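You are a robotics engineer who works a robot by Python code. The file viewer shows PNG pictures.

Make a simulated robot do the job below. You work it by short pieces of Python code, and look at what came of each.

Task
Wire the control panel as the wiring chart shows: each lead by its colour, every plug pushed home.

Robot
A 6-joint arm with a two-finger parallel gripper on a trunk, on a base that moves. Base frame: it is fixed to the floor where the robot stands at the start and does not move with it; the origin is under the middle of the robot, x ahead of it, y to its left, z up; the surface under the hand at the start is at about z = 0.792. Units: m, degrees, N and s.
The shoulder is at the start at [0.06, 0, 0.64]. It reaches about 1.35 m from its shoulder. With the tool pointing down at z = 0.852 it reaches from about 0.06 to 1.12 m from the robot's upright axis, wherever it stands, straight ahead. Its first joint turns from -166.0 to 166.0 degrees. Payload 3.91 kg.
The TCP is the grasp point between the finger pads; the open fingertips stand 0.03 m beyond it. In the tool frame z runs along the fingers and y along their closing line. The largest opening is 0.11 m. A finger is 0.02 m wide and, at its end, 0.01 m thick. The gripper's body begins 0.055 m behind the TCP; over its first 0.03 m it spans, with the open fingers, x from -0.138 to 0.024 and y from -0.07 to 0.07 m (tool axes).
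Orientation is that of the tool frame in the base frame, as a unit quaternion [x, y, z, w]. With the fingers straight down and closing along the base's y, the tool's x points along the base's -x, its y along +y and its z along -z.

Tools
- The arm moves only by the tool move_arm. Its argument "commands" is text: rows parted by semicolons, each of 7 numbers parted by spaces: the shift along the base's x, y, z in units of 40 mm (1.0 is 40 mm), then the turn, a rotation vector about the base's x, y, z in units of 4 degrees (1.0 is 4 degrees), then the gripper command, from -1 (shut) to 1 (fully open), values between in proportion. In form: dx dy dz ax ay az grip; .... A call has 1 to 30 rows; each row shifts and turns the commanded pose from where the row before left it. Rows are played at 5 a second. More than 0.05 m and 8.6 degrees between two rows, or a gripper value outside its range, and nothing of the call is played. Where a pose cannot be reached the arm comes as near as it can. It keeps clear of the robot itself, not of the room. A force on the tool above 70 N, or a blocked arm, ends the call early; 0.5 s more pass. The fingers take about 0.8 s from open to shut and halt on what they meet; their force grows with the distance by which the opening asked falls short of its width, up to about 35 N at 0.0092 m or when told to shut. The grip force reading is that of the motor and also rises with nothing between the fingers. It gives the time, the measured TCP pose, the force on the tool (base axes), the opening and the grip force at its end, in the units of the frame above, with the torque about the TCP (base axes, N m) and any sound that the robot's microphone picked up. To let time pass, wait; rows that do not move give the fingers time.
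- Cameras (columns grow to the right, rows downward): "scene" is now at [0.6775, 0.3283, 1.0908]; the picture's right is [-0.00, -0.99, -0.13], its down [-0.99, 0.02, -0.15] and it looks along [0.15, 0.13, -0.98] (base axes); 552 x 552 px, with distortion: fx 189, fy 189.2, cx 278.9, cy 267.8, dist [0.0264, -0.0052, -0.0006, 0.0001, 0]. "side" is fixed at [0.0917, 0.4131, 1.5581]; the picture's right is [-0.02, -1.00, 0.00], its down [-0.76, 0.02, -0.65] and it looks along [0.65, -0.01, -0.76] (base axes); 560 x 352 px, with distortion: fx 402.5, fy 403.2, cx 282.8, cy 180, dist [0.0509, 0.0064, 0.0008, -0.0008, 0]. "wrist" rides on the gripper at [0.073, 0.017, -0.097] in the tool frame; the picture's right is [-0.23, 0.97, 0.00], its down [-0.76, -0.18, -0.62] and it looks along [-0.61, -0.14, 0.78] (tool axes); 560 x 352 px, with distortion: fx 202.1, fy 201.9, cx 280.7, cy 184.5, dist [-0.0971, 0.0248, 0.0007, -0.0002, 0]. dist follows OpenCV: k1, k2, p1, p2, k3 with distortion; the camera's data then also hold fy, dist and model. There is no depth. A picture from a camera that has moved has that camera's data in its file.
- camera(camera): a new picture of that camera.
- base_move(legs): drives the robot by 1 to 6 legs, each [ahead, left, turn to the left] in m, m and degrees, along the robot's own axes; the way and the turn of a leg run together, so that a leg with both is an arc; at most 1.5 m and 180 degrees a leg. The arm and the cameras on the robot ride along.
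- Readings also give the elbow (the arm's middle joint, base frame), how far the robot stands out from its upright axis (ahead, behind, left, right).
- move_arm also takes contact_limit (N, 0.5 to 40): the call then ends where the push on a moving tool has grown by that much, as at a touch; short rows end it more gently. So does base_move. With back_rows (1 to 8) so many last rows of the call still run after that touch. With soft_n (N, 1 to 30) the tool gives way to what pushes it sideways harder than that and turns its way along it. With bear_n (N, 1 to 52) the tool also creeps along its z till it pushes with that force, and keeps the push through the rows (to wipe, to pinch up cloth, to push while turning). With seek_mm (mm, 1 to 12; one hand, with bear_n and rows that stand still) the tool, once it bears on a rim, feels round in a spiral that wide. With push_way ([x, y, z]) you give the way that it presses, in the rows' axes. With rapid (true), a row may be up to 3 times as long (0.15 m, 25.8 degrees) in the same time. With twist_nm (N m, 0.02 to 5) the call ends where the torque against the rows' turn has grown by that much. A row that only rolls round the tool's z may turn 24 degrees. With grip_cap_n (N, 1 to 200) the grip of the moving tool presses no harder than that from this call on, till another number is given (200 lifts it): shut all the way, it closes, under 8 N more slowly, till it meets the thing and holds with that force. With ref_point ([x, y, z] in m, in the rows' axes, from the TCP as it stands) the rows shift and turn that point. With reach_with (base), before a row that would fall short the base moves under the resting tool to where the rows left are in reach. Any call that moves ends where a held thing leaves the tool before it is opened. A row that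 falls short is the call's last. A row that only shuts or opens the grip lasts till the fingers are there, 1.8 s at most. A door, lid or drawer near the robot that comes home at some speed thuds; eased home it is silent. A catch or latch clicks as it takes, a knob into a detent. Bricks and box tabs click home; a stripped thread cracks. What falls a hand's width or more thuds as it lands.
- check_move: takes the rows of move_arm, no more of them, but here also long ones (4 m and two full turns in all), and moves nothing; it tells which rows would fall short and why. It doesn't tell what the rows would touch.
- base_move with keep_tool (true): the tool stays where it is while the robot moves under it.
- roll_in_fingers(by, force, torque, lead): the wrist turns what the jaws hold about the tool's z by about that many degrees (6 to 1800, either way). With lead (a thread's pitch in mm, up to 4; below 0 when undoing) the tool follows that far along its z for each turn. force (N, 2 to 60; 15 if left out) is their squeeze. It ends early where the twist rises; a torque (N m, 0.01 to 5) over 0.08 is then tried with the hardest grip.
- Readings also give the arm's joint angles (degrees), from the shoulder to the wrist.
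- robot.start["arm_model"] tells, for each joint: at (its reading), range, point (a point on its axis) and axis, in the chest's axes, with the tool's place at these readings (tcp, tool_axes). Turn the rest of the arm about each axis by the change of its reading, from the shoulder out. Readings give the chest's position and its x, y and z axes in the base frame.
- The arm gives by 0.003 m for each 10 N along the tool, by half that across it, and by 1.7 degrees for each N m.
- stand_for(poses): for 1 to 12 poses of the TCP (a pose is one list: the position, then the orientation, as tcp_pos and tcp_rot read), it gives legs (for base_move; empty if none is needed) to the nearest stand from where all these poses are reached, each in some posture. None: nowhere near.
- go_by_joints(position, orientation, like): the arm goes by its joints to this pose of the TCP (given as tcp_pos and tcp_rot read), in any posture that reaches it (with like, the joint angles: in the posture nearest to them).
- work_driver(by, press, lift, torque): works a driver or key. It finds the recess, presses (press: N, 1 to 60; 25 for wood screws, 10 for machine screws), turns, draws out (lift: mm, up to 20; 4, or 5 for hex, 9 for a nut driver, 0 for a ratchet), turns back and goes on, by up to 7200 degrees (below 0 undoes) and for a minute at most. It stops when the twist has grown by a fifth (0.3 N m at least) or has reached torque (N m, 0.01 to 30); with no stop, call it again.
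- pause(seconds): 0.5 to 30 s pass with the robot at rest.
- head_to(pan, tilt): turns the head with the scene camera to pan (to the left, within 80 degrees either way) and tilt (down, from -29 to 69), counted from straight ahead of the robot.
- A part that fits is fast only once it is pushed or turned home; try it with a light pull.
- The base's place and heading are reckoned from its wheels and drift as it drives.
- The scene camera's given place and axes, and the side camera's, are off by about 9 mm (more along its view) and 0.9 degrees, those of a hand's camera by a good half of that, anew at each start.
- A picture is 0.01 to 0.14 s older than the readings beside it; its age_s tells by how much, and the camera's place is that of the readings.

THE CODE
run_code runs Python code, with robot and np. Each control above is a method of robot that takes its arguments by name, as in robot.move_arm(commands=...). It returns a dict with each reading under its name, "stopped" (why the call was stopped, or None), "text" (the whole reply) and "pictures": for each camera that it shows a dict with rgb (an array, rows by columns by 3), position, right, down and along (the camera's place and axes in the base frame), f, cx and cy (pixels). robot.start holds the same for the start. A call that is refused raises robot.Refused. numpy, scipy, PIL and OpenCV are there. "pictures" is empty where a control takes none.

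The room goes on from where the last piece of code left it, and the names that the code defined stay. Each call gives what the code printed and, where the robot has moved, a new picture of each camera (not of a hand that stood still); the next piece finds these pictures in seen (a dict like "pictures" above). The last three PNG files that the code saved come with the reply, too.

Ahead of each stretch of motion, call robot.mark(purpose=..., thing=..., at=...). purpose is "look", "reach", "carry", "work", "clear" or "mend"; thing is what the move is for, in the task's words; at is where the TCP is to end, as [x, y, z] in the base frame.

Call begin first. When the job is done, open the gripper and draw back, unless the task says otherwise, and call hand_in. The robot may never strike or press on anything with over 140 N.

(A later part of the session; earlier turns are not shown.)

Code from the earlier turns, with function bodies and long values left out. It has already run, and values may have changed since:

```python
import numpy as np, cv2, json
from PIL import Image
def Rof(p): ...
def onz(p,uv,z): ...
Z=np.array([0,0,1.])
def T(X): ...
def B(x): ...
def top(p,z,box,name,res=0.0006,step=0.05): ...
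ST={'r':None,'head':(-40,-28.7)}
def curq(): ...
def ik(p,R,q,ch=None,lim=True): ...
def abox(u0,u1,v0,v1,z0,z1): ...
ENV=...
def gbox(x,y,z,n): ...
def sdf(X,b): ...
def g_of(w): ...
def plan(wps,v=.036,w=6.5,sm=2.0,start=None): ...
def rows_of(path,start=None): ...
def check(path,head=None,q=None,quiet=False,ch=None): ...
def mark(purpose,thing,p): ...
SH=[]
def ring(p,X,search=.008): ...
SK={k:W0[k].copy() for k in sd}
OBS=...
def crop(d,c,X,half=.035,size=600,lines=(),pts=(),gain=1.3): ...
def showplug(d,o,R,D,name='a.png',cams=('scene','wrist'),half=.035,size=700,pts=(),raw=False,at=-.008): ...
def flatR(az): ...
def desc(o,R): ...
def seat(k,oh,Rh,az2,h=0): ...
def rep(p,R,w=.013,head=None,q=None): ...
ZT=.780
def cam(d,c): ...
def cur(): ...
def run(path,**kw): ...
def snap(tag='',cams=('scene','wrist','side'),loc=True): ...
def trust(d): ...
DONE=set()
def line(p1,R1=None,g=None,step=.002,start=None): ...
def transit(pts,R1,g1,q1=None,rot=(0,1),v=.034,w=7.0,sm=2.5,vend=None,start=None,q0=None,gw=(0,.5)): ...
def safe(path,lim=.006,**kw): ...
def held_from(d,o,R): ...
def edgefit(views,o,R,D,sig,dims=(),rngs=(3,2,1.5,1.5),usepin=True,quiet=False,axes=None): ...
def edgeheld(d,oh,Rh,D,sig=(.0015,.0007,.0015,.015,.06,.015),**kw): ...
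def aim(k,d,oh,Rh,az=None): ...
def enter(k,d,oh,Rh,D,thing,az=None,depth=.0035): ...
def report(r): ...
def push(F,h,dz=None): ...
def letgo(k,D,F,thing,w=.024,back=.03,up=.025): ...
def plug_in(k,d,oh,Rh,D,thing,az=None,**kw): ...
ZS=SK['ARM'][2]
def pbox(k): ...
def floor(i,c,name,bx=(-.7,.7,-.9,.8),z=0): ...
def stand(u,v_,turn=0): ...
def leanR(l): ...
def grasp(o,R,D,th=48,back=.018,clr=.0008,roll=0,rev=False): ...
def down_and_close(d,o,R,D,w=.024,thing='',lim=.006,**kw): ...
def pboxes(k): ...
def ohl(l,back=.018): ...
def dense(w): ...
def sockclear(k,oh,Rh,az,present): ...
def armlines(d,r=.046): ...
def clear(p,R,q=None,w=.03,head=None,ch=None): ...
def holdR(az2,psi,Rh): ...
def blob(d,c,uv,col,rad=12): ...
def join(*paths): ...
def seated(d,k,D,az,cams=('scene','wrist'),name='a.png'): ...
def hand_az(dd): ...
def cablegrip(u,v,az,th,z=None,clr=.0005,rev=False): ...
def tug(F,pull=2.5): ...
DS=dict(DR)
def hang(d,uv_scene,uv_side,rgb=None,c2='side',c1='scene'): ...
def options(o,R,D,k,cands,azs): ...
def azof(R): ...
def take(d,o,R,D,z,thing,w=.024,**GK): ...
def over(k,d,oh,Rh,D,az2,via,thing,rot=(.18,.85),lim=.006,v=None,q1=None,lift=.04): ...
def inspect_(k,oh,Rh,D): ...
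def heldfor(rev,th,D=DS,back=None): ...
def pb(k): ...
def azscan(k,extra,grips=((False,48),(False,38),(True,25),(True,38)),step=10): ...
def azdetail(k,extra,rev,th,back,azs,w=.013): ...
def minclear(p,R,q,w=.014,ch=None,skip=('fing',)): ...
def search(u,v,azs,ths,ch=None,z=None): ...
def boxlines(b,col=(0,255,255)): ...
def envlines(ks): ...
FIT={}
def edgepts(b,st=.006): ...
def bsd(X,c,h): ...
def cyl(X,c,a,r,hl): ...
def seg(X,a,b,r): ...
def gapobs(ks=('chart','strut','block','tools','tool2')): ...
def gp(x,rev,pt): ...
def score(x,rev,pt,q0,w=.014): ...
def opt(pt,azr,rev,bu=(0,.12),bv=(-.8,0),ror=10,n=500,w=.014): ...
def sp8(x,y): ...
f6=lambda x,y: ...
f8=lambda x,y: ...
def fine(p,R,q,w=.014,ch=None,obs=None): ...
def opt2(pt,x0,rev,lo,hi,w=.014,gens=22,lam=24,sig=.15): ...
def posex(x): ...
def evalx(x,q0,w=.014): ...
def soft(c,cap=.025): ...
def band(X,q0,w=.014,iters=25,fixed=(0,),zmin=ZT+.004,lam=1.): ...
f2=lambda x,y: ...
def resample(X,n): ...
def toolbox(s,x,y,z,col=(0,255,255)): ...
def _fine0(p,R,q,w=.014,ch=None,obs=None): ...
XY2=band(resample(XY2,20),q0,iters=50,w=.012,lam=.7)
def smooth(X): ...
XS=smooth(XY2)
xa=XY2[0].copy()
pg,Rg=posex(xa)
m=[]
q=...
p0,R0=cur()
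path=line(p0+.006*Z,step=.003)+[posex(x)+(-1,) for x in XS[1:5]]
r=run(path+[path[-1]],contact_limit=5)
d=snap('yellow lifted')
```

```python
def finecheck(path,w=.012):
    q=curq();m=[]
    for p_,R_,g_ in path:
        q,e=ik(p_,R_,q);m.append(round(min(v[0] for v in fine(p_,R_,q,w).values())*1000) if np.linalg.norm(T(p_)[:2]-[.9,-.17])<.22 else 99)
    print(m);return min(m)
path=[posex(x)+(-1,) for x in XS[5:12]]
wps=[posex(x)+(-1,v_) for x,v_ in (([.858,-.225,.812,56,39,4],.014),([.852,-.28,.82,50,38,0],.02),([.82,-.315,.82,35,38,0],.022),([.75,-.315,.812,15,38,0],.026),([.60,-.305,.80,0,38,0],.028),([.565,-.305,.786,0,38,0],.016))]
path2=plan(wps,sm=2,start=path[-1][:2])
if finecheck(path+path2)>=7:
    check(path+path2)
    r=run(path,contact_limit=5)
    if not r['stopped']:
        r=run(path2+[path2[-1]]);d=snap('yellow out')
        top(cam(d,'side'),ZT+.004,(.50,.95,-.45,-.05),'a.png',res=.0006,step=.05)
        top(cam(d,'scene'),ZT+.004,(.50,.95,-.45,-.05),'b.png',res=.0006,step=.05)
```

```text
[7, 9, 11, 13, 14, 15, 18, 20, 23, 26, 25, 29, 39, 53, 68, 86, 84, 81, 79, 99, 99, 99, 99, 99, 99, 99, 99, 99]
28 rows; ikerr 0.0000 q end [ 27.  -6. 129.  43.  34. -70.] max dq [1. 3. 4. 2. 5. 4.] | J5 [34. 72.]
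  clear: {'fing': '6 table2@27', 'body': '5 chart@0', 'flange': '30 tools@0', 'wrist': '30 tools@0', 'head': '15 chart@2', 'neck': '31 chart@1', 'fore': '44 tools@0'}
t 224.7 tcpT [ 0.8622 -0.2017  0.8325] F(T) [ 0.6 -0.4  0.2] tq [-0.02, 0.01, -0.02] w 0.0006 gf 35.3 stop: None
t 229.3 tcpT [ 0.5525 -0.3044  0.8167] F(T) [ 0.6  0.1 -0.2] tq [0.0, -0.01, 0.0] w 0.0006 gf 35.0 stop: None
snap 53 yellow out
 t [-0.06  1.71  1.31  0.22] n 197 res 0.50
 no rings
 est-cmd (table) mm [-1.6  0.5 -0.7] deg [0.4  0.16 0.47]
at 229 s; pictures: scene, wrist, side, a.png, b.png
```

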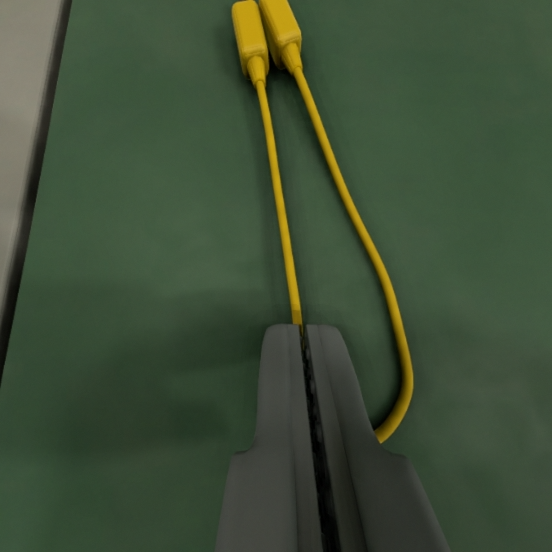

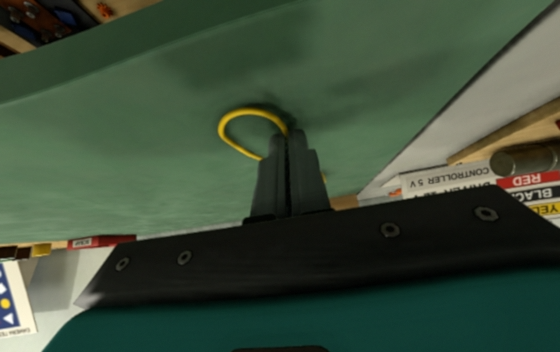

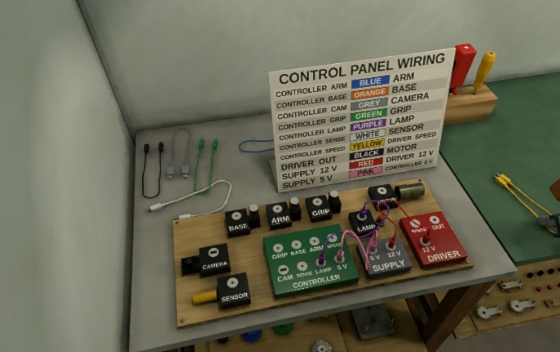

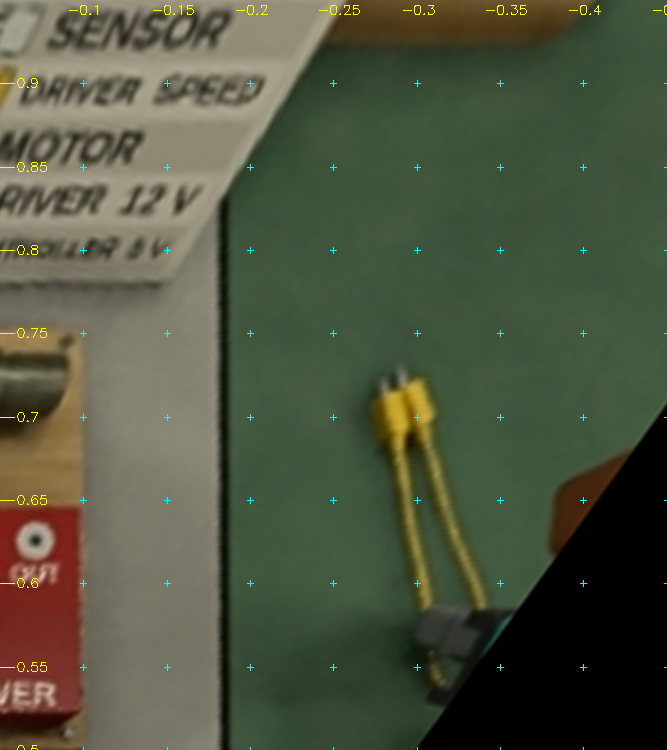

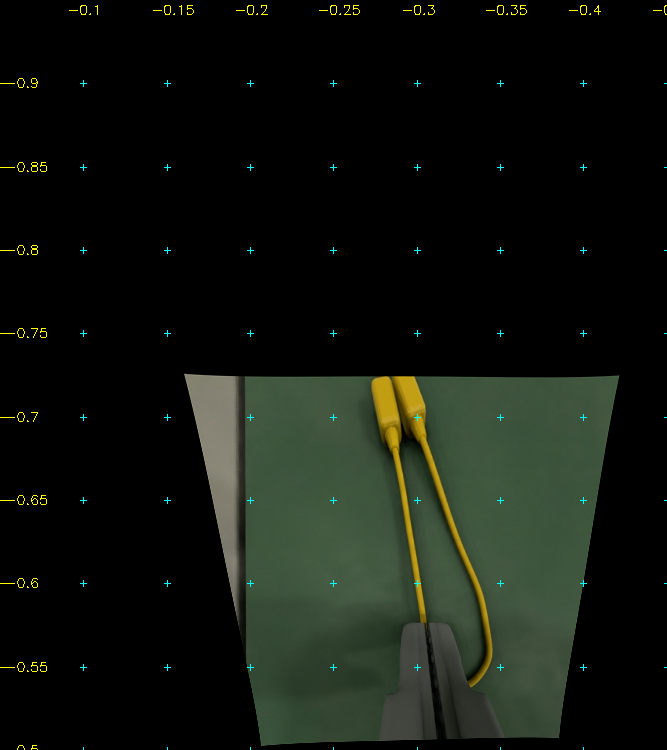

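```python
o=B([.7165,-.281,ZT+.0057]);R=flatR(8)
o,R,_=edgefit([(d,'scene'),(d,'side')],o,R,DS,[.003,.002,.0003,.01,.01,.05],rngs=(3,2,1.5),usepin=False);desc(o,R)
trust(d);p0,R0=cur();az=azof(R)
pa,Ra=cablegrip(.60,-.299,6,40,clr=.001);pb,Rb=cablegrip(.645,-.2915,az,42,clr=.001);pc,Rc=grasp(B(np.r_[T(o)[:2],ZT+.0057]),flatR(az),DS,th=42,back=.040,clr=.001)
path=[(p0-.002*Z,R0,g_of(.012))]
path+=plan([(pa,Ra,g_of(.012),.016),(pb,Rb,g_of(.022),.014),(pc,Rc,g_of(.040),.012)],sm=1.5,start=path[0][:2])
path=[(p_,R_,max(g_,g_of(.012))) for p_,R_,g_ in path]
if safe(path):
    mark('reach','first yellow plug',grasp(o,R,DS,th=42)[0]);r=run(path+[path[-1]]*2);d=snap('behind yellow1')
    top(cam(d,'scene'),ZT+.0055,(.62,.76,-.36,-.22),'a.png',res=.0002,step=.01)
```

```text
edge fit: moved mm [-5.8  2.2  0.7] deg [0.6 0.1 5.4] +- [0.4 0.1 0.3] [0.5 0.5 0.4] {'scene': 108, 'side': 17} res 0.22 {}
 plug front [ 0.7104 -0.2796  0.7864] az 13.4 pitch -0.0 roll 0.6
11 rows; ikerr 0.0000 q end [ 22.   3. 120.  53.  37. -86.] max dq [1. 1. 1. 2. 1. 3.] | J5 [34. 38.]
  clear: {'fing': '0 table2@5', 'wcam': '38 table2@8'}
t 232.7 tcpT [ 0.6615 -0.2919  0.8103] F(T) [-1.  -1.1  0.1] tq [-0.04, 0.0, 0.03] w 0.0398 gf 0.1 stop: None
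    mean force: [0.16, 0.01, 0.23]
snap 54 behind yellow1
 t [-0.27  1.43  1.5  -0.2 ] n 182 res 0.78
 no rings
 est-cmd (table) mm [1.6 0.3 0.2] deg [-0.01  0.31 -0.15]
at 233 s; pictures: scene, wrist, side, a.png
```

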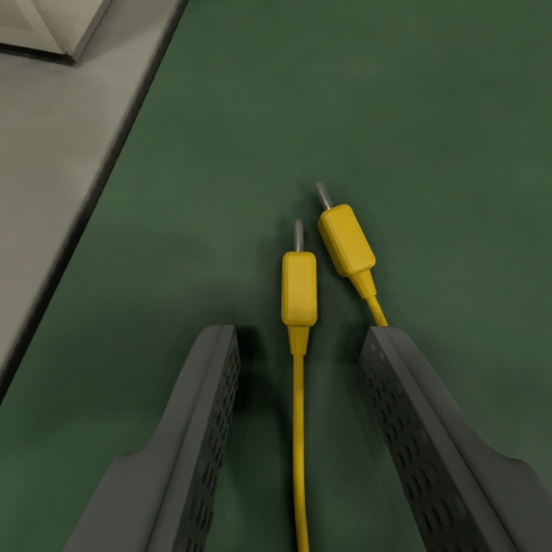

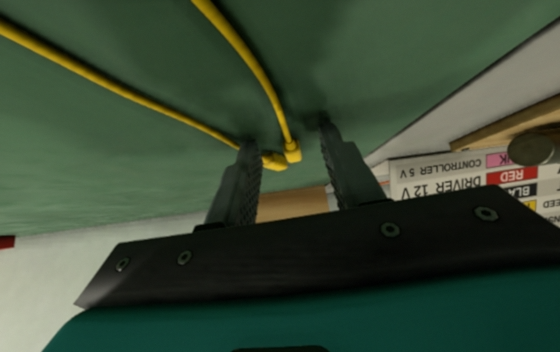

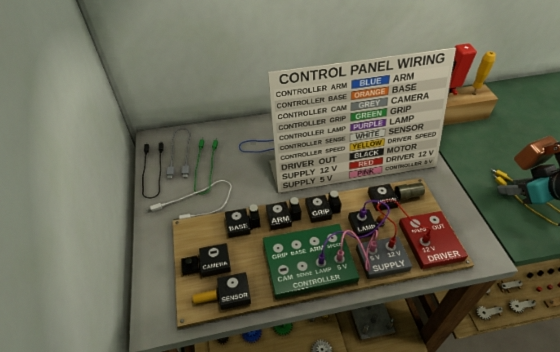

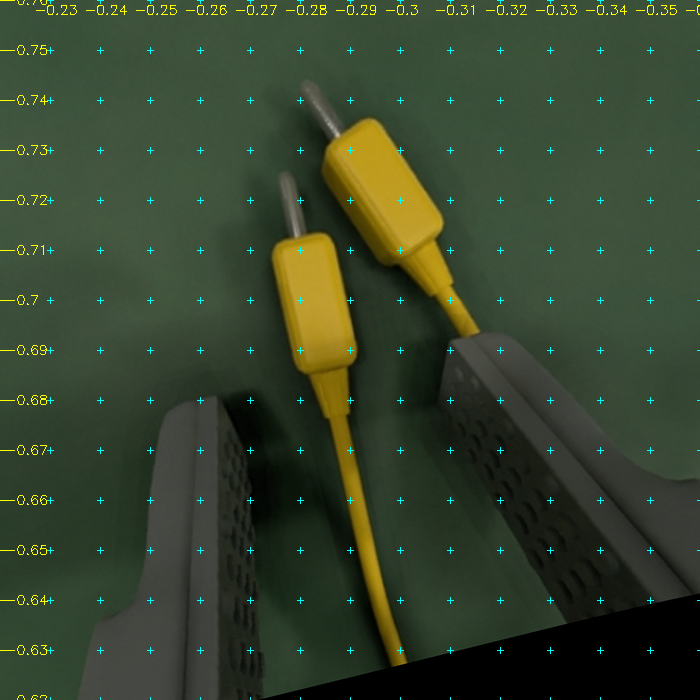

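```python
o,R,_=edgefit([(d,'scene'),(d,'wrist')],B([.7115,-.2795,ZT+.0057]),flatR(11),DS,[.002,.002,.0005,.015,.015,.05],rngs=(4,3,2,1.5));desc(o,R)
def slide_grip(d,o,R,D,z,thing,w=.018,lim=.006,**GK):
    o=o.copy();o[2]=z+D['H']/2;R=flatR(azof(R));trust(d);p0,R0=cur();pg,Rg=grasp(o,R,D,**GK)
    path=[(p0,R0,g_of(w))] if abs(ST['r']['grip_width']-w)>.006 else []
    path+=plan([(pg-.012*R[:,0]+.0007*Z,Rg,g_of(w),.012),(pg,Rg,g_of(w),.008)],sm=1.2);path=[(a,b,g_of(w)) for a,b,c in path]
    if not safe(path,lim):return None
    mark('reach',thing,pg);r=run(path+[(pg,Rg,g_of(w)),(pg,Rg,-1),(pg,Rg,-1)])
    d=snap(thing+' closed');oh,Rh=held_from(d,o,R);o2,R2=edgeheld(d,oh,Rh,D,sig=(.003,.0005,.0004,.01,.015,.01),rngs=(6,4,3,2,1.5));showplug(d,d['p']+d['R']@oh,d['R']@Rh,D,size=450,raw=True);return d,oh,Rh,o2,R2
d,oh,Rh,o2,R2=slide_grip(d,o,R,DS,ZT,'first yellow plug',th=42,back=.019)
```

```text
edge fit: moved mm [-0.3 -0.2  1.1] deg [2.5 1.8 1.1] +- [0.1 0.1 0.2] [0.7 0.6 0.2] {'scene': 188, 'wrist': 36} res 0.17 {}
 plug front [ 0.7112 -0.2798  0.7868] az 12.2 pitch -1.8 roll 2.5
5 rows; ikerr 0.0000 q end [ 21.   5. 119.  53.  36. -83.] max dq [1. 0. 0. 0. 1. 1.] | J5 [36. 37.]
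  clear: {'fing': '0 table2@4', 'wcam': '37 table2@4'}
t 235.0 tcpT [ 0.6792 -0.2856  0.8105] F(T) [-0.9 -0.8  0.4] tq [-0.07, 0.0, 0.02] w 0.0108 gf 34.8 stop: None
    mean force: [0.04, 0.0, 0.66]
snap 55 first yellow plug closed
 t [-0.25  1.6   1.51  0.12] n 181 res 0.25
 no rings
 est-cmd (table) mm [-1.5  0.4 -0. ] deg [-0.05 -0.08 -0.1 ]
 held [-8.3  0.  40. ] lean 42.1
 edge fit: moved mm [-0.1 -0.2  0.2] deg [ 0.4  1.3 -0.3] +- [0.1 0.1 0.2] [0.6 0.6 0.2] {'scene': 138, 'wrist': 10} res 0.17 {}
 in hand [-8.4 -0.2 39.7] lean 43.4 side -0.3 roll -0.4 tip [-18.5  -0.3  49.4]
at 235 s; pictures: scene, wrist, side, a.png
```

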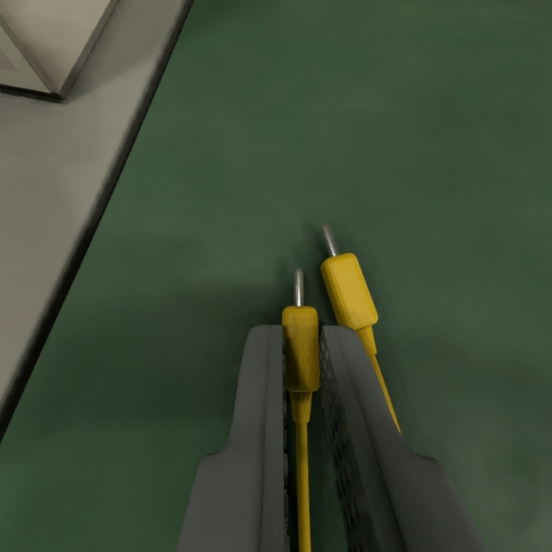

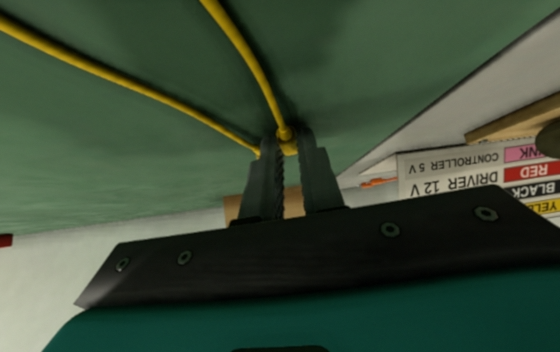

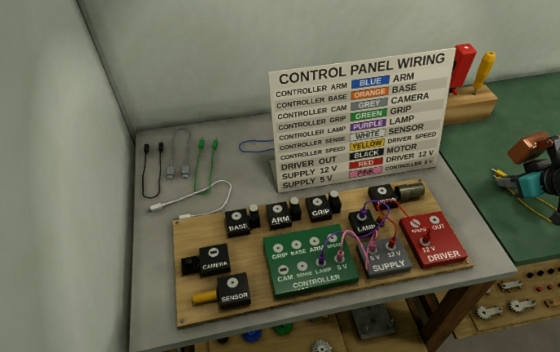

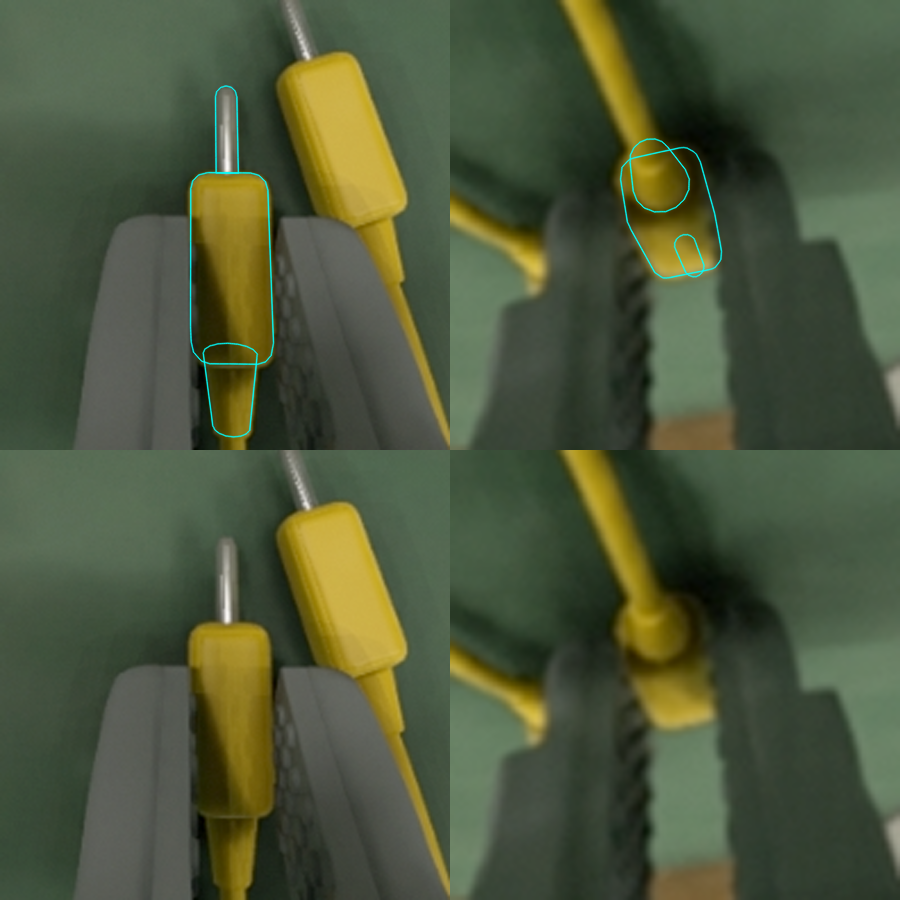

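```python
oh=np.array([-.0083,-.0001,.0399]);Rh=leanR(42.6);rep(*seat('dSPEED',oh,Rh,-80),.02)
trust(d);p0,R0=cur();ps,Rs=seat('dSPEED',oh,Rh,-80);pe=ps+.028*Z;print(T(pe))
path=transit([p0+.04*Z,B([.66,-.21,.92]),pe+B([.012,-.07,.025]),pe+B([.004,-.025,.002]),pe],Rs,-1,rot=(.15,.8),v=[.018,.03,.03,.022,.012])
if safe(path):
    mark('carry','first yellow plug',pe);r=run(path+[path[-1]]);d,o2,R2=inspect_('dSPEED',oh,Rh,DS)
```

```text
q [  5.   6. 115.  41.  86.  51.] err 0.0000 {'fing': '5 driver', 'body': '42 mot2', 'head': '23 driver'}
[ 0.6123 -0.0305  0.8748]
31 rows; ikerr 0.0000 q end [  5.   5. 113.  41.  88.  53.] max dq [1. 1. 1. 1. 4. 7.] | J5 [36. 90.]
  clear: {'fing': '2 table2@0', 'wcam': '39 table2@0', 'head': '36 mot2@30'}
t 242.3 tcpT [ 0.6137 -0.0302  0.8756] F(T) [-0.4  0.1  0.1] tq [0.01, -0.01, 0.03] w 0.0108 gf 35.3 stop: None
snap 56 above dSPEED
 t [ 0.65  0.03  2.63 -0.03] n 198 res 0.15
 rings 1 + 1 bad 0 shift [-0.  -0.  -0.6 -0.3  0.5 -0. ] res 0.5
 est-cmd (table) mm [0.6 0.9 0.1] deg [-0.2  -0.17  0.08]
 edge fit: moved mm [-0.2  0.2 -0.2] deg [ 0.3 -1.   0.7] +- [0.  0.  0.2] [0.6 0.6 0.2] {'scene': 182, 'wrist': 14} res 0.13 {}
 in hand [-8.   0.1 39.9] lean 41.6 side 0.7 roll -0.3 tip [-18.5   0.3  49.2]
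tip-socket [ 1.0832  0.741  14.2517] prior tip [-18.6  -0.1  49.4]
at 242 s; pictures: scene, wrist, side, a.png
```

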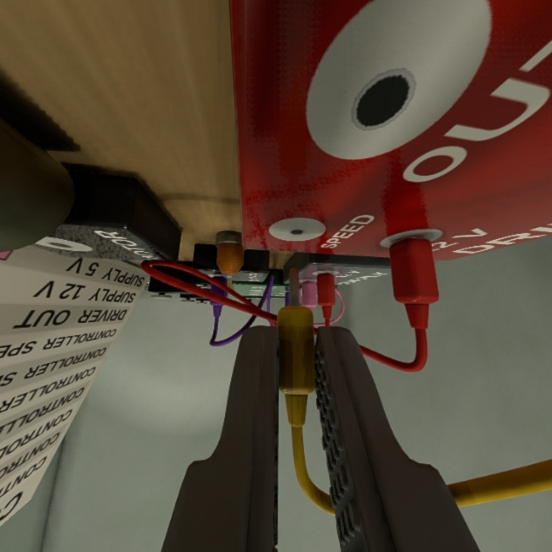

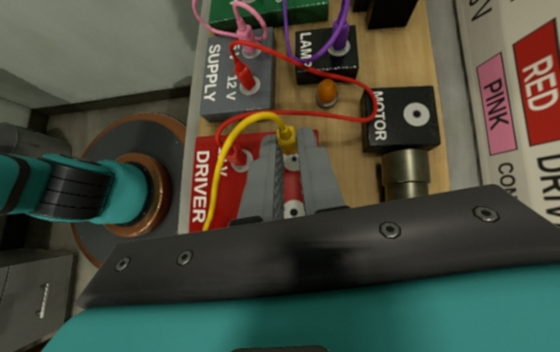

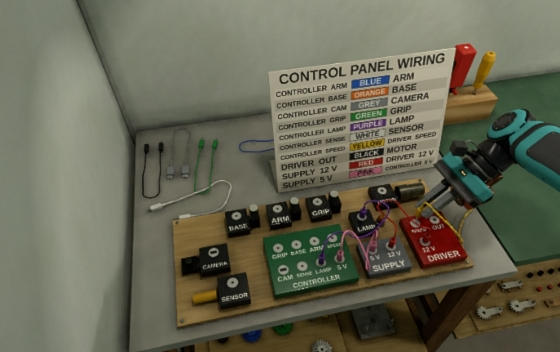

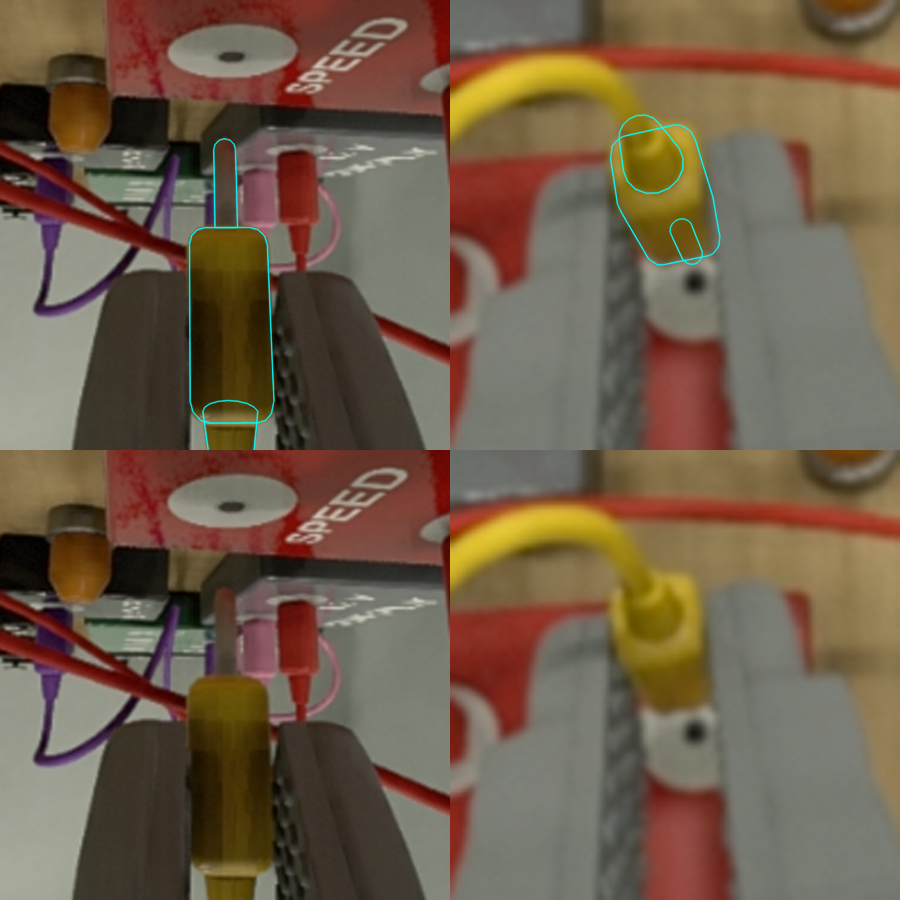

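```python
print([k for k in OBS if k[0]==56], [(c,ring(cam(d,c),SK['dSPEED'],.004)) for c in('scene',)])
x=ring(cam(d,'scene'),SK['dSPEED'],.004)
if x:print('ring-model',T(x[1]-SK['dSPEED'])*1000)
r=plug_in('dSPEED', d, o2, R2, DS, 'yellow plug in DRIVER SPEED',az=-80,w=.02,back=.035,up=.025)
print(DONE);d=SH[-1]
if r:seated(d,'dSPEED',DS,-80);top(cam(d,'side'),ZT+.005,(.50,.80,-.40,-.05),'b.png',res=.0005,step=.02)
```

```text
[(56, 'scene', 'dSPEED'), (56, 'wrist', 'MOTOR')] [('scene', (array([296.4691, 230.7039]), array([0.5976, 0.1121, 0.8137]), np.float64(0.010641220544447785)))]
ring-model [-0.0658 -0.0911  0.    ]
shift [ -0.2  -1.6 -28.8]
t 243.9 tcpT [ 0.614  -0.0302  0.8564] F(T) [-0.8  1.3  2.1] tq [0.17, 0.07, -0.03] w 0.0108 gf 35.3 stop: None
    mean force: [-0.89, 1.72, 1.84]
   F [-0.5  1.9  1.8] front h 10.3 []
t 246.0 tcpT [ 0.6135 -0.0321  0.8466] F(T) [-0.5  2.8 14.7] tq [0.39, 0.09, -0.03] w 0.0108 gf 34.9 stop: None
    mean force: [-0.57, 3.56, 13.93]
    heard: snap
   F [ 0.1  3.6 13.9] front h 0.7 ['heard: snap']
t 247.1 tcpT [ 0.6135 -0.0317  0.8469] F(T) [0.4 1.9 0.8] tq [0.14, -0.03, -0.02] w 0.0108 gf 34.5 stop: None
    mean force: [0.04, 2.41, 1.78]
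   pull [0.5 2.4 1.8] rose 0.3 []
t 248.0 tcpT [ 0.6132 -0.0306  0.847 ] F(T) [ 0.5  0.8 -2.5] tq [0.02, -0.09, -0.04] w 0.0108 gf 35.0 stop: None
    mean force: [0.9, 1.3, -2.73]
   pull [ 1.1  1.1 -2.7] rose 0.1 []
t 248.7 tcpT [ 0.613  -0.0301  0.847 ] F(T) [-1.5  0.6  0. ] tq [0.03, 0.03, 0.0] w 0.0198 gf 0.0 stop: None
t 250.3 tcpT [ 0.6176 -0.0574  0.8955] F(T) [ 0.3  0.  -0.7] tq [0.03, -0.01, -0.02] w 0.0198 gf 0.1 stop: None
snap 57 left dSPEED
 t [ 0.67  0.04  2.64 -0.24] n 198 res 0.28
 rings 1 + 2 bad 0 shift [-0.1  0.2 -0.8 -0.4  0.4  0.6] res 0.5
 est-cmd (table) mm [ 0.2 -0.9  0.6] deg [-0.09  0.3   0.33]
{'cLAMP', 'd12V', 'c5V', 's12V', 'dSPEED', 's5V', 'LAMP'}
 edge fit: moved mm [-0.3  0.1 -0.2] deg [ 3.8 -0.6 -0.4] +- [0.2 0.1 0.3] [1.5 0.9 0.4] {'scene': 92, 'wrist': 32} res 0.15 {}
dSPEED front face over the socket, mm [0.  0.3 0.3]
at 250 s; pictures: scene, wrist, side, a.png, b.png
```

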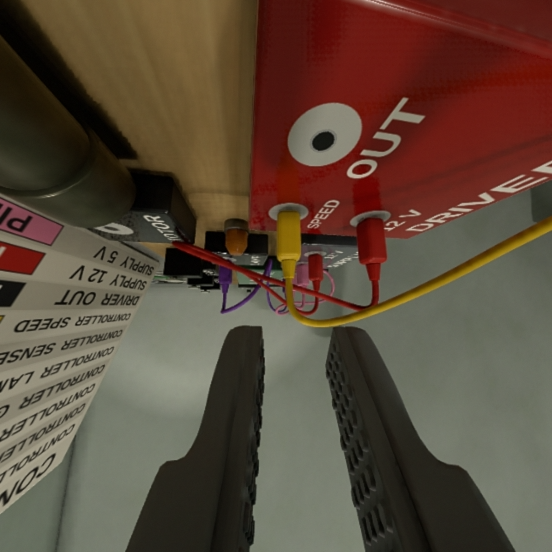

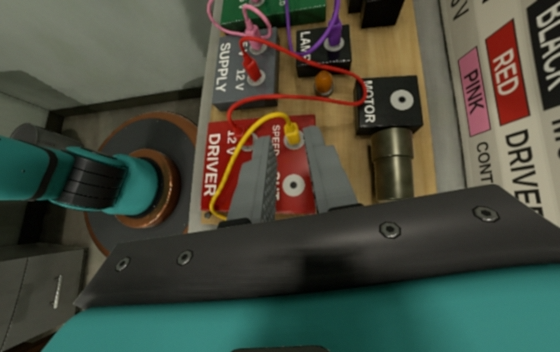

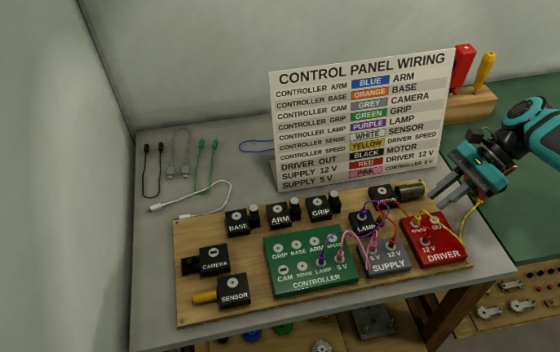

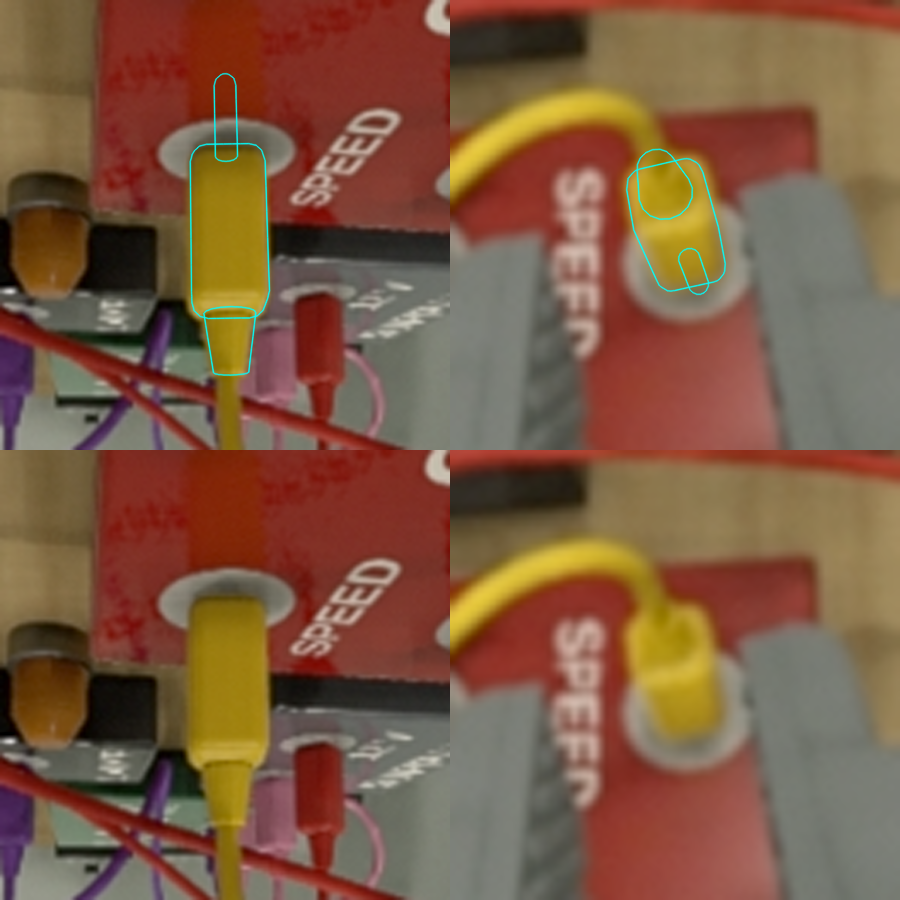

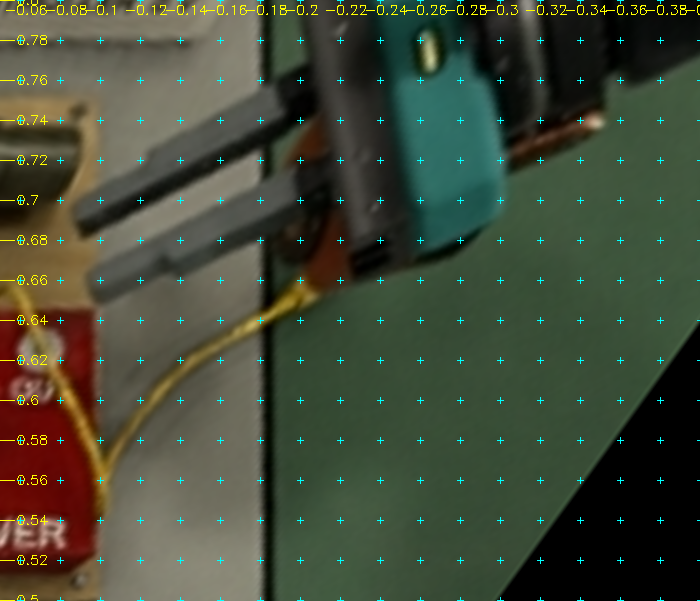

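```python
o=B([.672,-.236,ZT+.0057]);R=flatR(-52);trust(d)
pg,Rg=grasp(o,R,DS,th=47);ph=pg-.01*Rg[:,2]+.05*Z
path=transit([B([.63,-.13,.925]),B([.645,-.19,.90]),ph],Rg,g_of(.024),rot=(0,.9))
if safe(path):
    mark('reach','second yellow plug',pg);r=run(path+[path[-1]]);d=snap('above yellow2')
    top(cam(d,'scene'),ZT+.0055,(.58,.74,-.30,-.12),'b.png',res=.00025,step=.01)
```

```text
20 rows; ikerr 0.0000 q end [ -3.  -4. 124. -57.  37.  84.] max dq [1. 1. 3. 7. 6. 3.] | J5 [37. 92.]
  clear: {'fing': '32 PdSPEED@0', 'wcam': '48 driver@19'}
t 255.0 tcpT [ 0.6475 -0.2022  0.8658] F(T) [ 0.2 -0.1 -0.2] tq [0.02, 0.04, -0.06] w 0.0239 gf 0.0 stop: None
snap 58 above yellow2
 t [0.81 1.12 0.39 0.18] n 194 res 0.52
 no rings
 est-cmd (table) mm [0.2 1.4 0.2] deg [0.02 0.08 0.27]
at 255 s; pictures: scene, wrist, side, b.png
```

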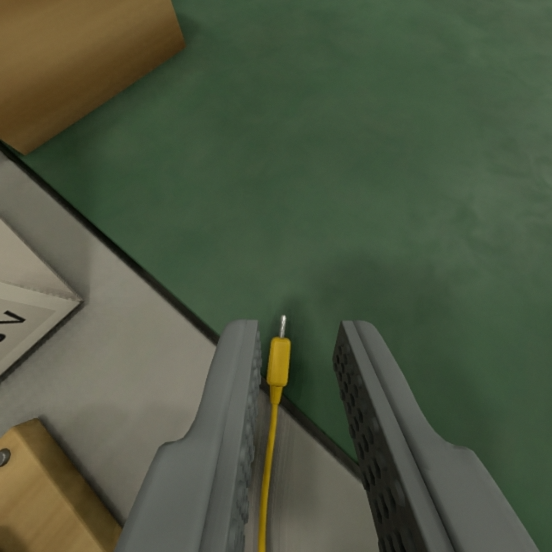

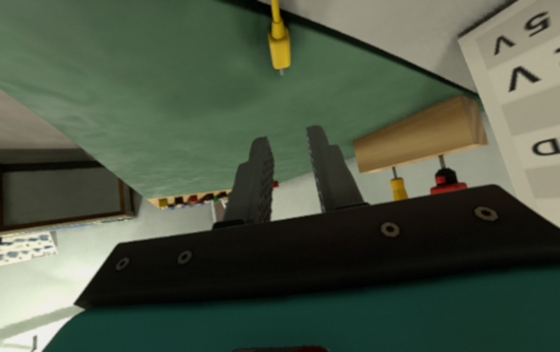

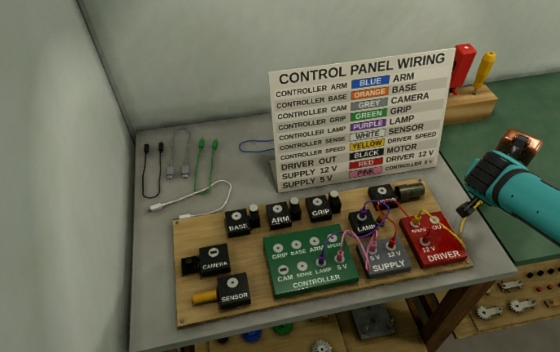

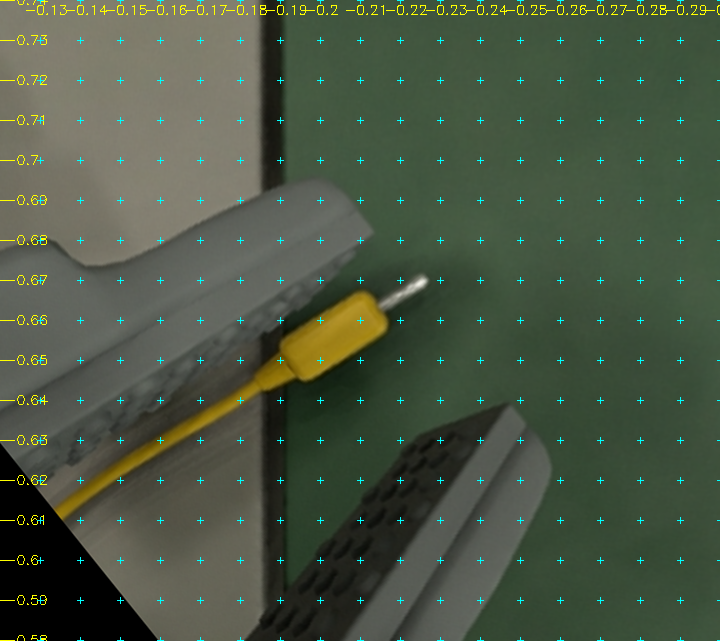

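```python
o,R,_=edgefit([(d,'scene'),(d,'wrist')],B([.663,-.215,ZT+.0057]),flatR(-58),DS,[.002,.002,.0005,.015,.015,.05],rngs=(4,3,2,1.5));desc(o,R);o[2]=ZT+.006
oc=o-.013*flatR(azof(R))[:,0]
for az in (-58,-48,-40,-33):
    for th in (44,47):
        Rp=flatR(az);pg,Rg=grasp(oc+.013*Rp[:,0],Rp,DS,th=th,back=.020);print(az,th,end='');rep(pg,Rg,.028)
for th in (42,44,47):azdetail('cSPEED',[],False,th,.020,(85,95,105,115,125))
```

```text
edge fit: moved mm [-0.3  0.1  0.6] deg [-0.7  0.7 -0.5] +- [0.1 0.1 0.2] [0.8 0.6 0.3] {'scene': 119, 'wrist': 77} res 0.23 {}
 plug front [ 0.663  -0.2147  0.7863] az -58.5 pitch -0.7 roll -0.7
-58 44 q [ -5.  -1. 126. -58.  40.  93.] err 0.0000 {'fing': '1 table2', 'body': '32 mot2', 'flange': '51 driver', 'wrist': '54 Pd12V', 'wcam': '-1 driver'}
-58 47 q [ -6.  -1. 127. -64.  41.  99.] err 0.0000 {'fing': '1 table2', 'body': '30 mot2', 'flange': '44 driver', 'wrist': '43 Pd12V', 'wcam': '-9 driver', 'fore': '57 Pd12V'}
-48 44 q [ -3.  -3. 128. -58.  32.  85.] err 0.0000 {'fing': '1 table2', 'body': '39 driver', 'flange': '55 driver', 'wcam': '-1 driver'}
-48 47 q [ -4.  -3. 129. -65.  32.  92.] err 0.0000 {'fing': '1 table2', 'body': '33 driver', 'flange': '48 driver', 'wrist': '53 Pd12V', 'wcam': '-9 driver'}
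-40 44 q [ -1.  -4. 129. -55.  25.  75.] err 0.0000 {'fing': '1 table2', 'body': '34 driver', 'flange': '60 driver', 'wcam': '2 driver'}
-40 47 q [ -2.  -4. 130. -65.  24.  84.] err 0.0000 {'fing': '1 table2', 'body': '30 driver', 'flange': '53 driver', 'wcam': '-5 driver'}
-33 44 q [  1.  -5. 130. -49.  19.  63.] err 0.0000 {'fing': '1 table2', 'body': '35 driver', 'wcam': '11 driver'}
-33 47 q [  1.  -5. 131. -61.  17.  74.] err 0.0000 {'fing': '1 table2', 'body': '32 driver', 'flange': '59 driver', 'wcam': '6 driver'}
Traceback (most recent call last):
  File "code134", line 6, in <module>
    for th in (42,44,47):azdetail('cSPEED',[],False,th,.020,(85,95,105,115,125))
                         ~~~~~~~~^^^^^^^^^^^^^^^^^^^^^^^^^^^^^^^^^^^^^^^^^^^^^^^
  File "code103", line 2, in azdetail
    E=dict(ENV);E.update({'P'+x:pb(x) for x in list(extra)+list(DONE) if x!=k});E.pop('P'+k,None);oh,Rh=heldfor(rev,th,back=back);HH=handpts(w,ST['head'])
                                ~~^^^
TypeError: 'numpy.ndarray' object is not callable
at 255 s; pictures: none, as the robot has not moved
```

```python
def plugbox(k): c=T(SK[k]);return abox(c[0]-.007,c[0]+.007,c[1]-.007,c[1]+.007,ZS,ZS+.038)
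pb=plugbox
for th,bk in ((38,.022),(41,.022),(44,.021)):azdetail('cSPEED',[],False,th,bk,(85,95,105,115,125))
for az in (-58,-45,-35):
    for th in (38,41):
        Rp=flatR(az);pg,Rg=grasp(oc+.013*Rp[:,0],Rp,DS,th=th,back=.022);print(az,th,end='');rep(pg,Rg,.028)
```

```text
cSPEED nor 38 85 {'head': '-6 ctrl'}
   cSPEED nor 38 95 {'fing': '18 PcLAMP', 'head': '-6 ctrl'}
   cSPEED nor 38 105 {'fing': '11 PcLAMP', 'head': '-6 ctrl'}
   cSPEED nor 38 115 {'fing': '6 PcLAMP', 'body': '19 PcLAMP', 'head': '-6 ctrl'}
   cSPEED nor 38 125 {'fing': '3 PcLAMP', 'body': '16 PcLAMP', 'head': '-6 ctrl'}
   cSPEED nor 41 85 {'head': '-0 ctrl'}
   cSPEED nor 41 95 {'fing': '18 PcLAMP', 'head': '-0 ctrl'}
   cSPEED nor 41 105 {'fing': '11 PcLAMP', 'head': '-0 ctrl'}
   cSPEED nor 41 115 {'fing': '7 PcLAMP', 'head': '-0 ctrl'}
   cSPEED nor 41 125 {'fing': '6 PcLAMP', 'body': '18 PcLAMP', 'head': '-0 ctrl'}
   cSPEED nor 44 85 {'head': '5 ctrl'}
   cSPEED nor 44 95 {'fing': '18 PcLAMP', 'head': '5 ctrl'}
   cSPEED nor 44 105 {'fing': '12 PcLAMP', 'head': '5 ctrl'}
   cSPEED nor 44 115 {'fing': '7 PcLAMP', 'head': '5 ctrl'}
   cSPEED nor 44 125 {'fing': '8 PcLAMP', 'head': '5 ctrl'}
-58 38 q [ -4.  -0. 124. -47.  41.  83.] err 0.0000 {'fing': '1 table2', 'body': '36 mot2', 'wcam': '14 driver'}
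-58 41 q [ -5.  -1. 125. -52.  40.  88.] err 0.0000 {'fing': '1 table2', 'body': '33 mot2', 'flange': '57 driver', 'wcam': '7 driver'}
-45 38 q [ -1.  -3. 126. -43.  31.  67.] err 0.0000 {'fing': '1 table2', 'body': '43 driver', 'wcam': '14 driver'}
-45 41 q [ -2.  -3. 127. -50.  30.  74.] err 0.0000 {'fing': '1 table2', 'body': '39 driver', 'wcam': '7 driver'}
-35 38 q [  1.  -4. 127. -34.  25.  50.] err 0.0000 {'fing': '1 table2', 'body': '40 driver', 'wcam': '21 driver'}
-35 41 q [  1.  -4. 128. -42.  22.  57.] err 0.0000 {'fing': '1 table2', 'body': '37 driver', 'wcam': '14 driver'}
at 255 s; pictures: none, as the robot has not moved
```

```python
R=flatR(azof(R));o[2]=ZT+.006;trust(d);w=.022
pg,Rg=grasp(o,R,DS,th=38,back=.019,clr=.001)
o_n=o+B([.028,-.037,0]);R_n=flatR(-52);pn,Rn=grasp(o_n,R_n,DS,th=38,back=.019,clr=.001);pm,Rm=grasp(o_n,R_n,DS,th=47.5,back=.0185,clr=.001)
path=plan([(pg+.012*Z-.003*R[:,0],Rg,g_of(w),.02),(pg,Rg,g_of(w),.008)],sm=1.5)
path2=plan([(pg+(pn-pg)*.3+.002*Z,Rg,-1,.012),(pn+.0003*Z,Rn,-1,.014)],sm=1.2,start=(pg,Rg))
if safe(path+path2+[(pm,Rm,g_of(.017))]):
    mark('reach','second yellow plug',pg);r=run(path+[(pg,Rg,g_of(w)),(pg,Rg,-1),(pg,Rg,-1)])
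    if .009<r['grip_width']<.012:
        mark('carry','second yellow plug',pn);w=.017
        tip=[grasp(o_n,R_n,DS,th=t_,back=.0187,clr=.0013)+(g_of(w),) for t_ in (43,)]+[(pm,Rm,g_of(w))]
        r=run(path2+[path2[-1],(path2[-1][0],Rn,g_of(w))]+tip+[tip[-1]]);d=snap('yellow2 slid')
        o,R,_=edgefit([(d,'scene'),(d,'wrist')],o_n,R_n,DS,[.003,.002,.0003,.015,.015,.05],rngs=(6,4,3,2,1.5));desc(o,R);showplug(d,o,R,DS,size=450,raw=True);print(T(grasp(o,R,DS,th=47.5,back=.0185)[0]-d['p'])*1000)
```

```text
12 rows; ikerr 0.0000 q end [ -1.   1. 125. -66.  33.  93.] max dq [ 2.  1.  4. 21.  2. 21.] | J5 [33. 42.]
  clear: {'fing': '1 table2@5', 'body': '38 mot2@5', 'wcam': '10 driver@11'}
t 257.2 tcpT [ 0.6472 -0.1912  0.8108] F(T) [-0.7  0.5  0.9] tq [0.0, 0.02, 0.02] w 0.0109 gf 35.0 stop: None
    mean force: [0.12, -0.08, 0.22]
t 259.7 tcpT [ 0.6712 -0.2255  0.8077] F(T) [-0.6 -0.1  0.5] tq [-0.03, -0.04, 0.03] w 0.0166 gf 0.0 stop: None
snap 59 yellow2 slid
 t [ 0.85  0.81  0.35 -0.03] n 198 res 0.28
 no rings
 est-cmd (table) mm [ 0.8 -0.4 -1.5] deg [ 0.08 -0.1  -0.09]
 edge fit: moved mm [-7.7 -4.9  0.7] deg [-0.3  2.2 -9.9] +- [0.1 0.1 0.3] [0.8 0.7 0.3] {'scene': 109, 'wrist': 15} res 0.26 {}
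 plug front [ 0.6824 -0.2487  0.7867] az -61.9 pitch -2.1 roll -0.5
[-3.8306  5.9768  3.2372]
at 260 s; pictures: scene, wrist, side, a.png
```

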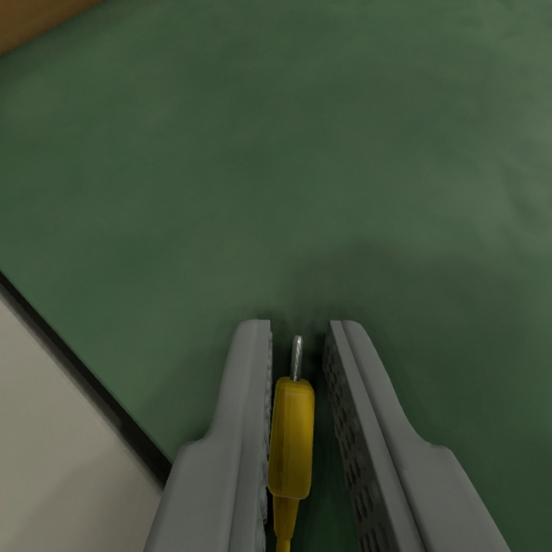

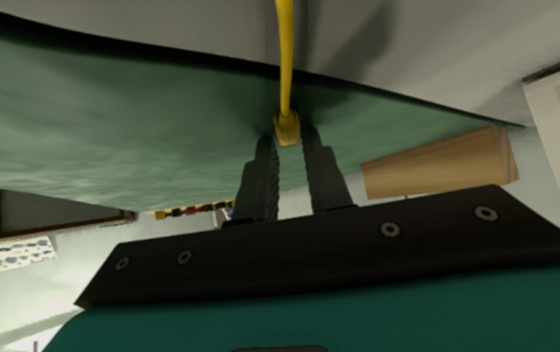

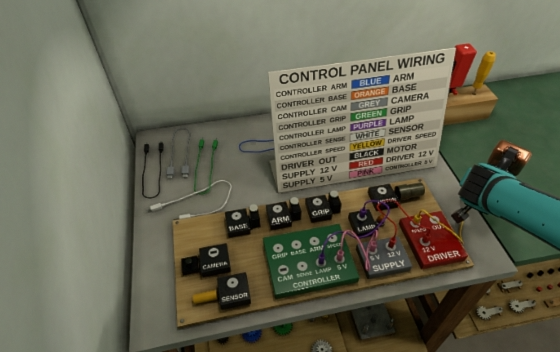

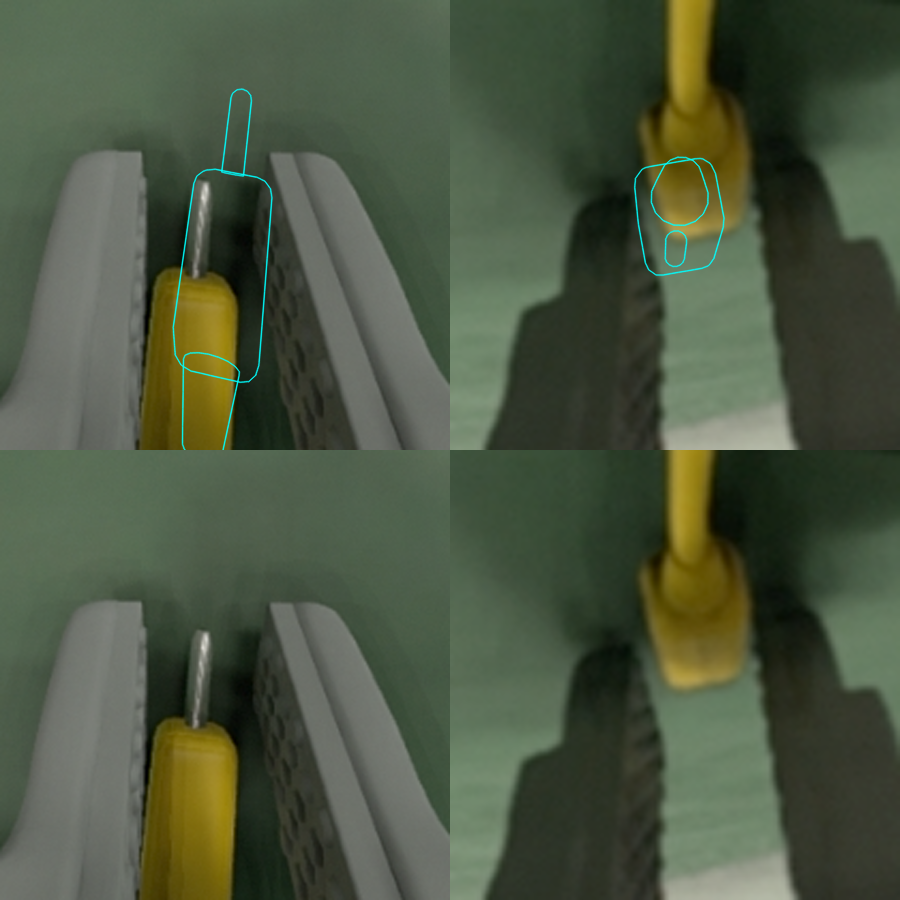

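```python
d=snap('yellow2 rest');sc=cam(d,'scene')
print(T(onz(sc,(297,337),ZT+.006)))
def guess(d,px_tip,px_tail,z=ZT,D=DS,c='scene'):
    p=cam(d,c);a=np.ravel(onz(p,px_tip,z+D['H']/2));b=np.ravel(onz(p,px_tail,z+D['H']/2));e=T(a-b);R=flatR(np.degrees(np.arctan2(e[1],e[0])));return a-D['Lp']*R[:,0],R
o,R=guess(d,(298,337),(284,540));desc(o,R)
o,R,_=edgefit([(d,'scene'),(d,'wrist')],o,R,DS,[.003,.002,.0004,.03,.02,.05],rngs=(6,4,3,2,1.5));desc(o,R);showplug(d,o,R,DS,size=450,raw=True)
wc=cam(d,'wrist');WR=d['R'].T@Rof(wc);print(d['R'].T@(wc['position']-d['p']))
WB=np.array([.081,.018,-.108])+gbox((-.012,.012),(-.012,.012),(-.012,.012),(4,4,4))@WR.T
def wclear(p,R): X=T(p+WB@R.T);return min((round(float(sdf(X,b).min())*1000),n) for n,b in ENV.items())
oc=o-.013*R[:,0];oc[2]=ZT+.006
for az in (azof(R),azof(R)+4):
    for th in (45,47):
        Rp=flatR(az);print(round(az),th,wclear(*grasp(oc+.013*Rp[:,0],Rp,DS,th=th,back=.019,clr=.001)))
s=SH[10];Image.fromarray(np.hstack([crop(SH[i],'side',SH[i]['p']+SH[i]['R']@[.081,.018,-.108],.04,450,pts=[(SH[i]['p']+SH[i]['R']@x,(0,255,255)) for x in WB[[0,3,12,15,48,51,60,63]]],gain=1.6) for i in (10,25,40)])).save('b.png')
```

```text
snap 60 yellow2 rest
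 t [ 0.86  0.81  0.35 -0.03] n 197 res 0.27
 no rings
 est-cmd (table) mm [ 0.8 -0.4 -1.4] deg [ 0.09 -0.09 -0.1 ]
[[ 0.685  -0.2435  0.786 ]]
 plug front [ 0.6772 -0.2319  0.7857] az -57.8 pitch 0.0 roll -0.0
 edge fit: moved mm [0.1 0.3 0. ] deg [ 7.1  2.7 -0.8] +- [0.1 0.  0.1] [0.6 0.6 0.2] {'scene': 264, 'wrist': 52} res 0.12 {}
 plug front [ 0.6775 -0.2318  0.7857] az -58.5 pitch -2.7 roll 7.1
[ 0.0627  0.0102 -0.092 ]
-58 45 (2, 'driver')
-58 47 (-3, 'driver')
-54 45 (3, 'driver')
-54 47 (-3, 'driver')
at 260 s; pictures: a.png, b.png
```

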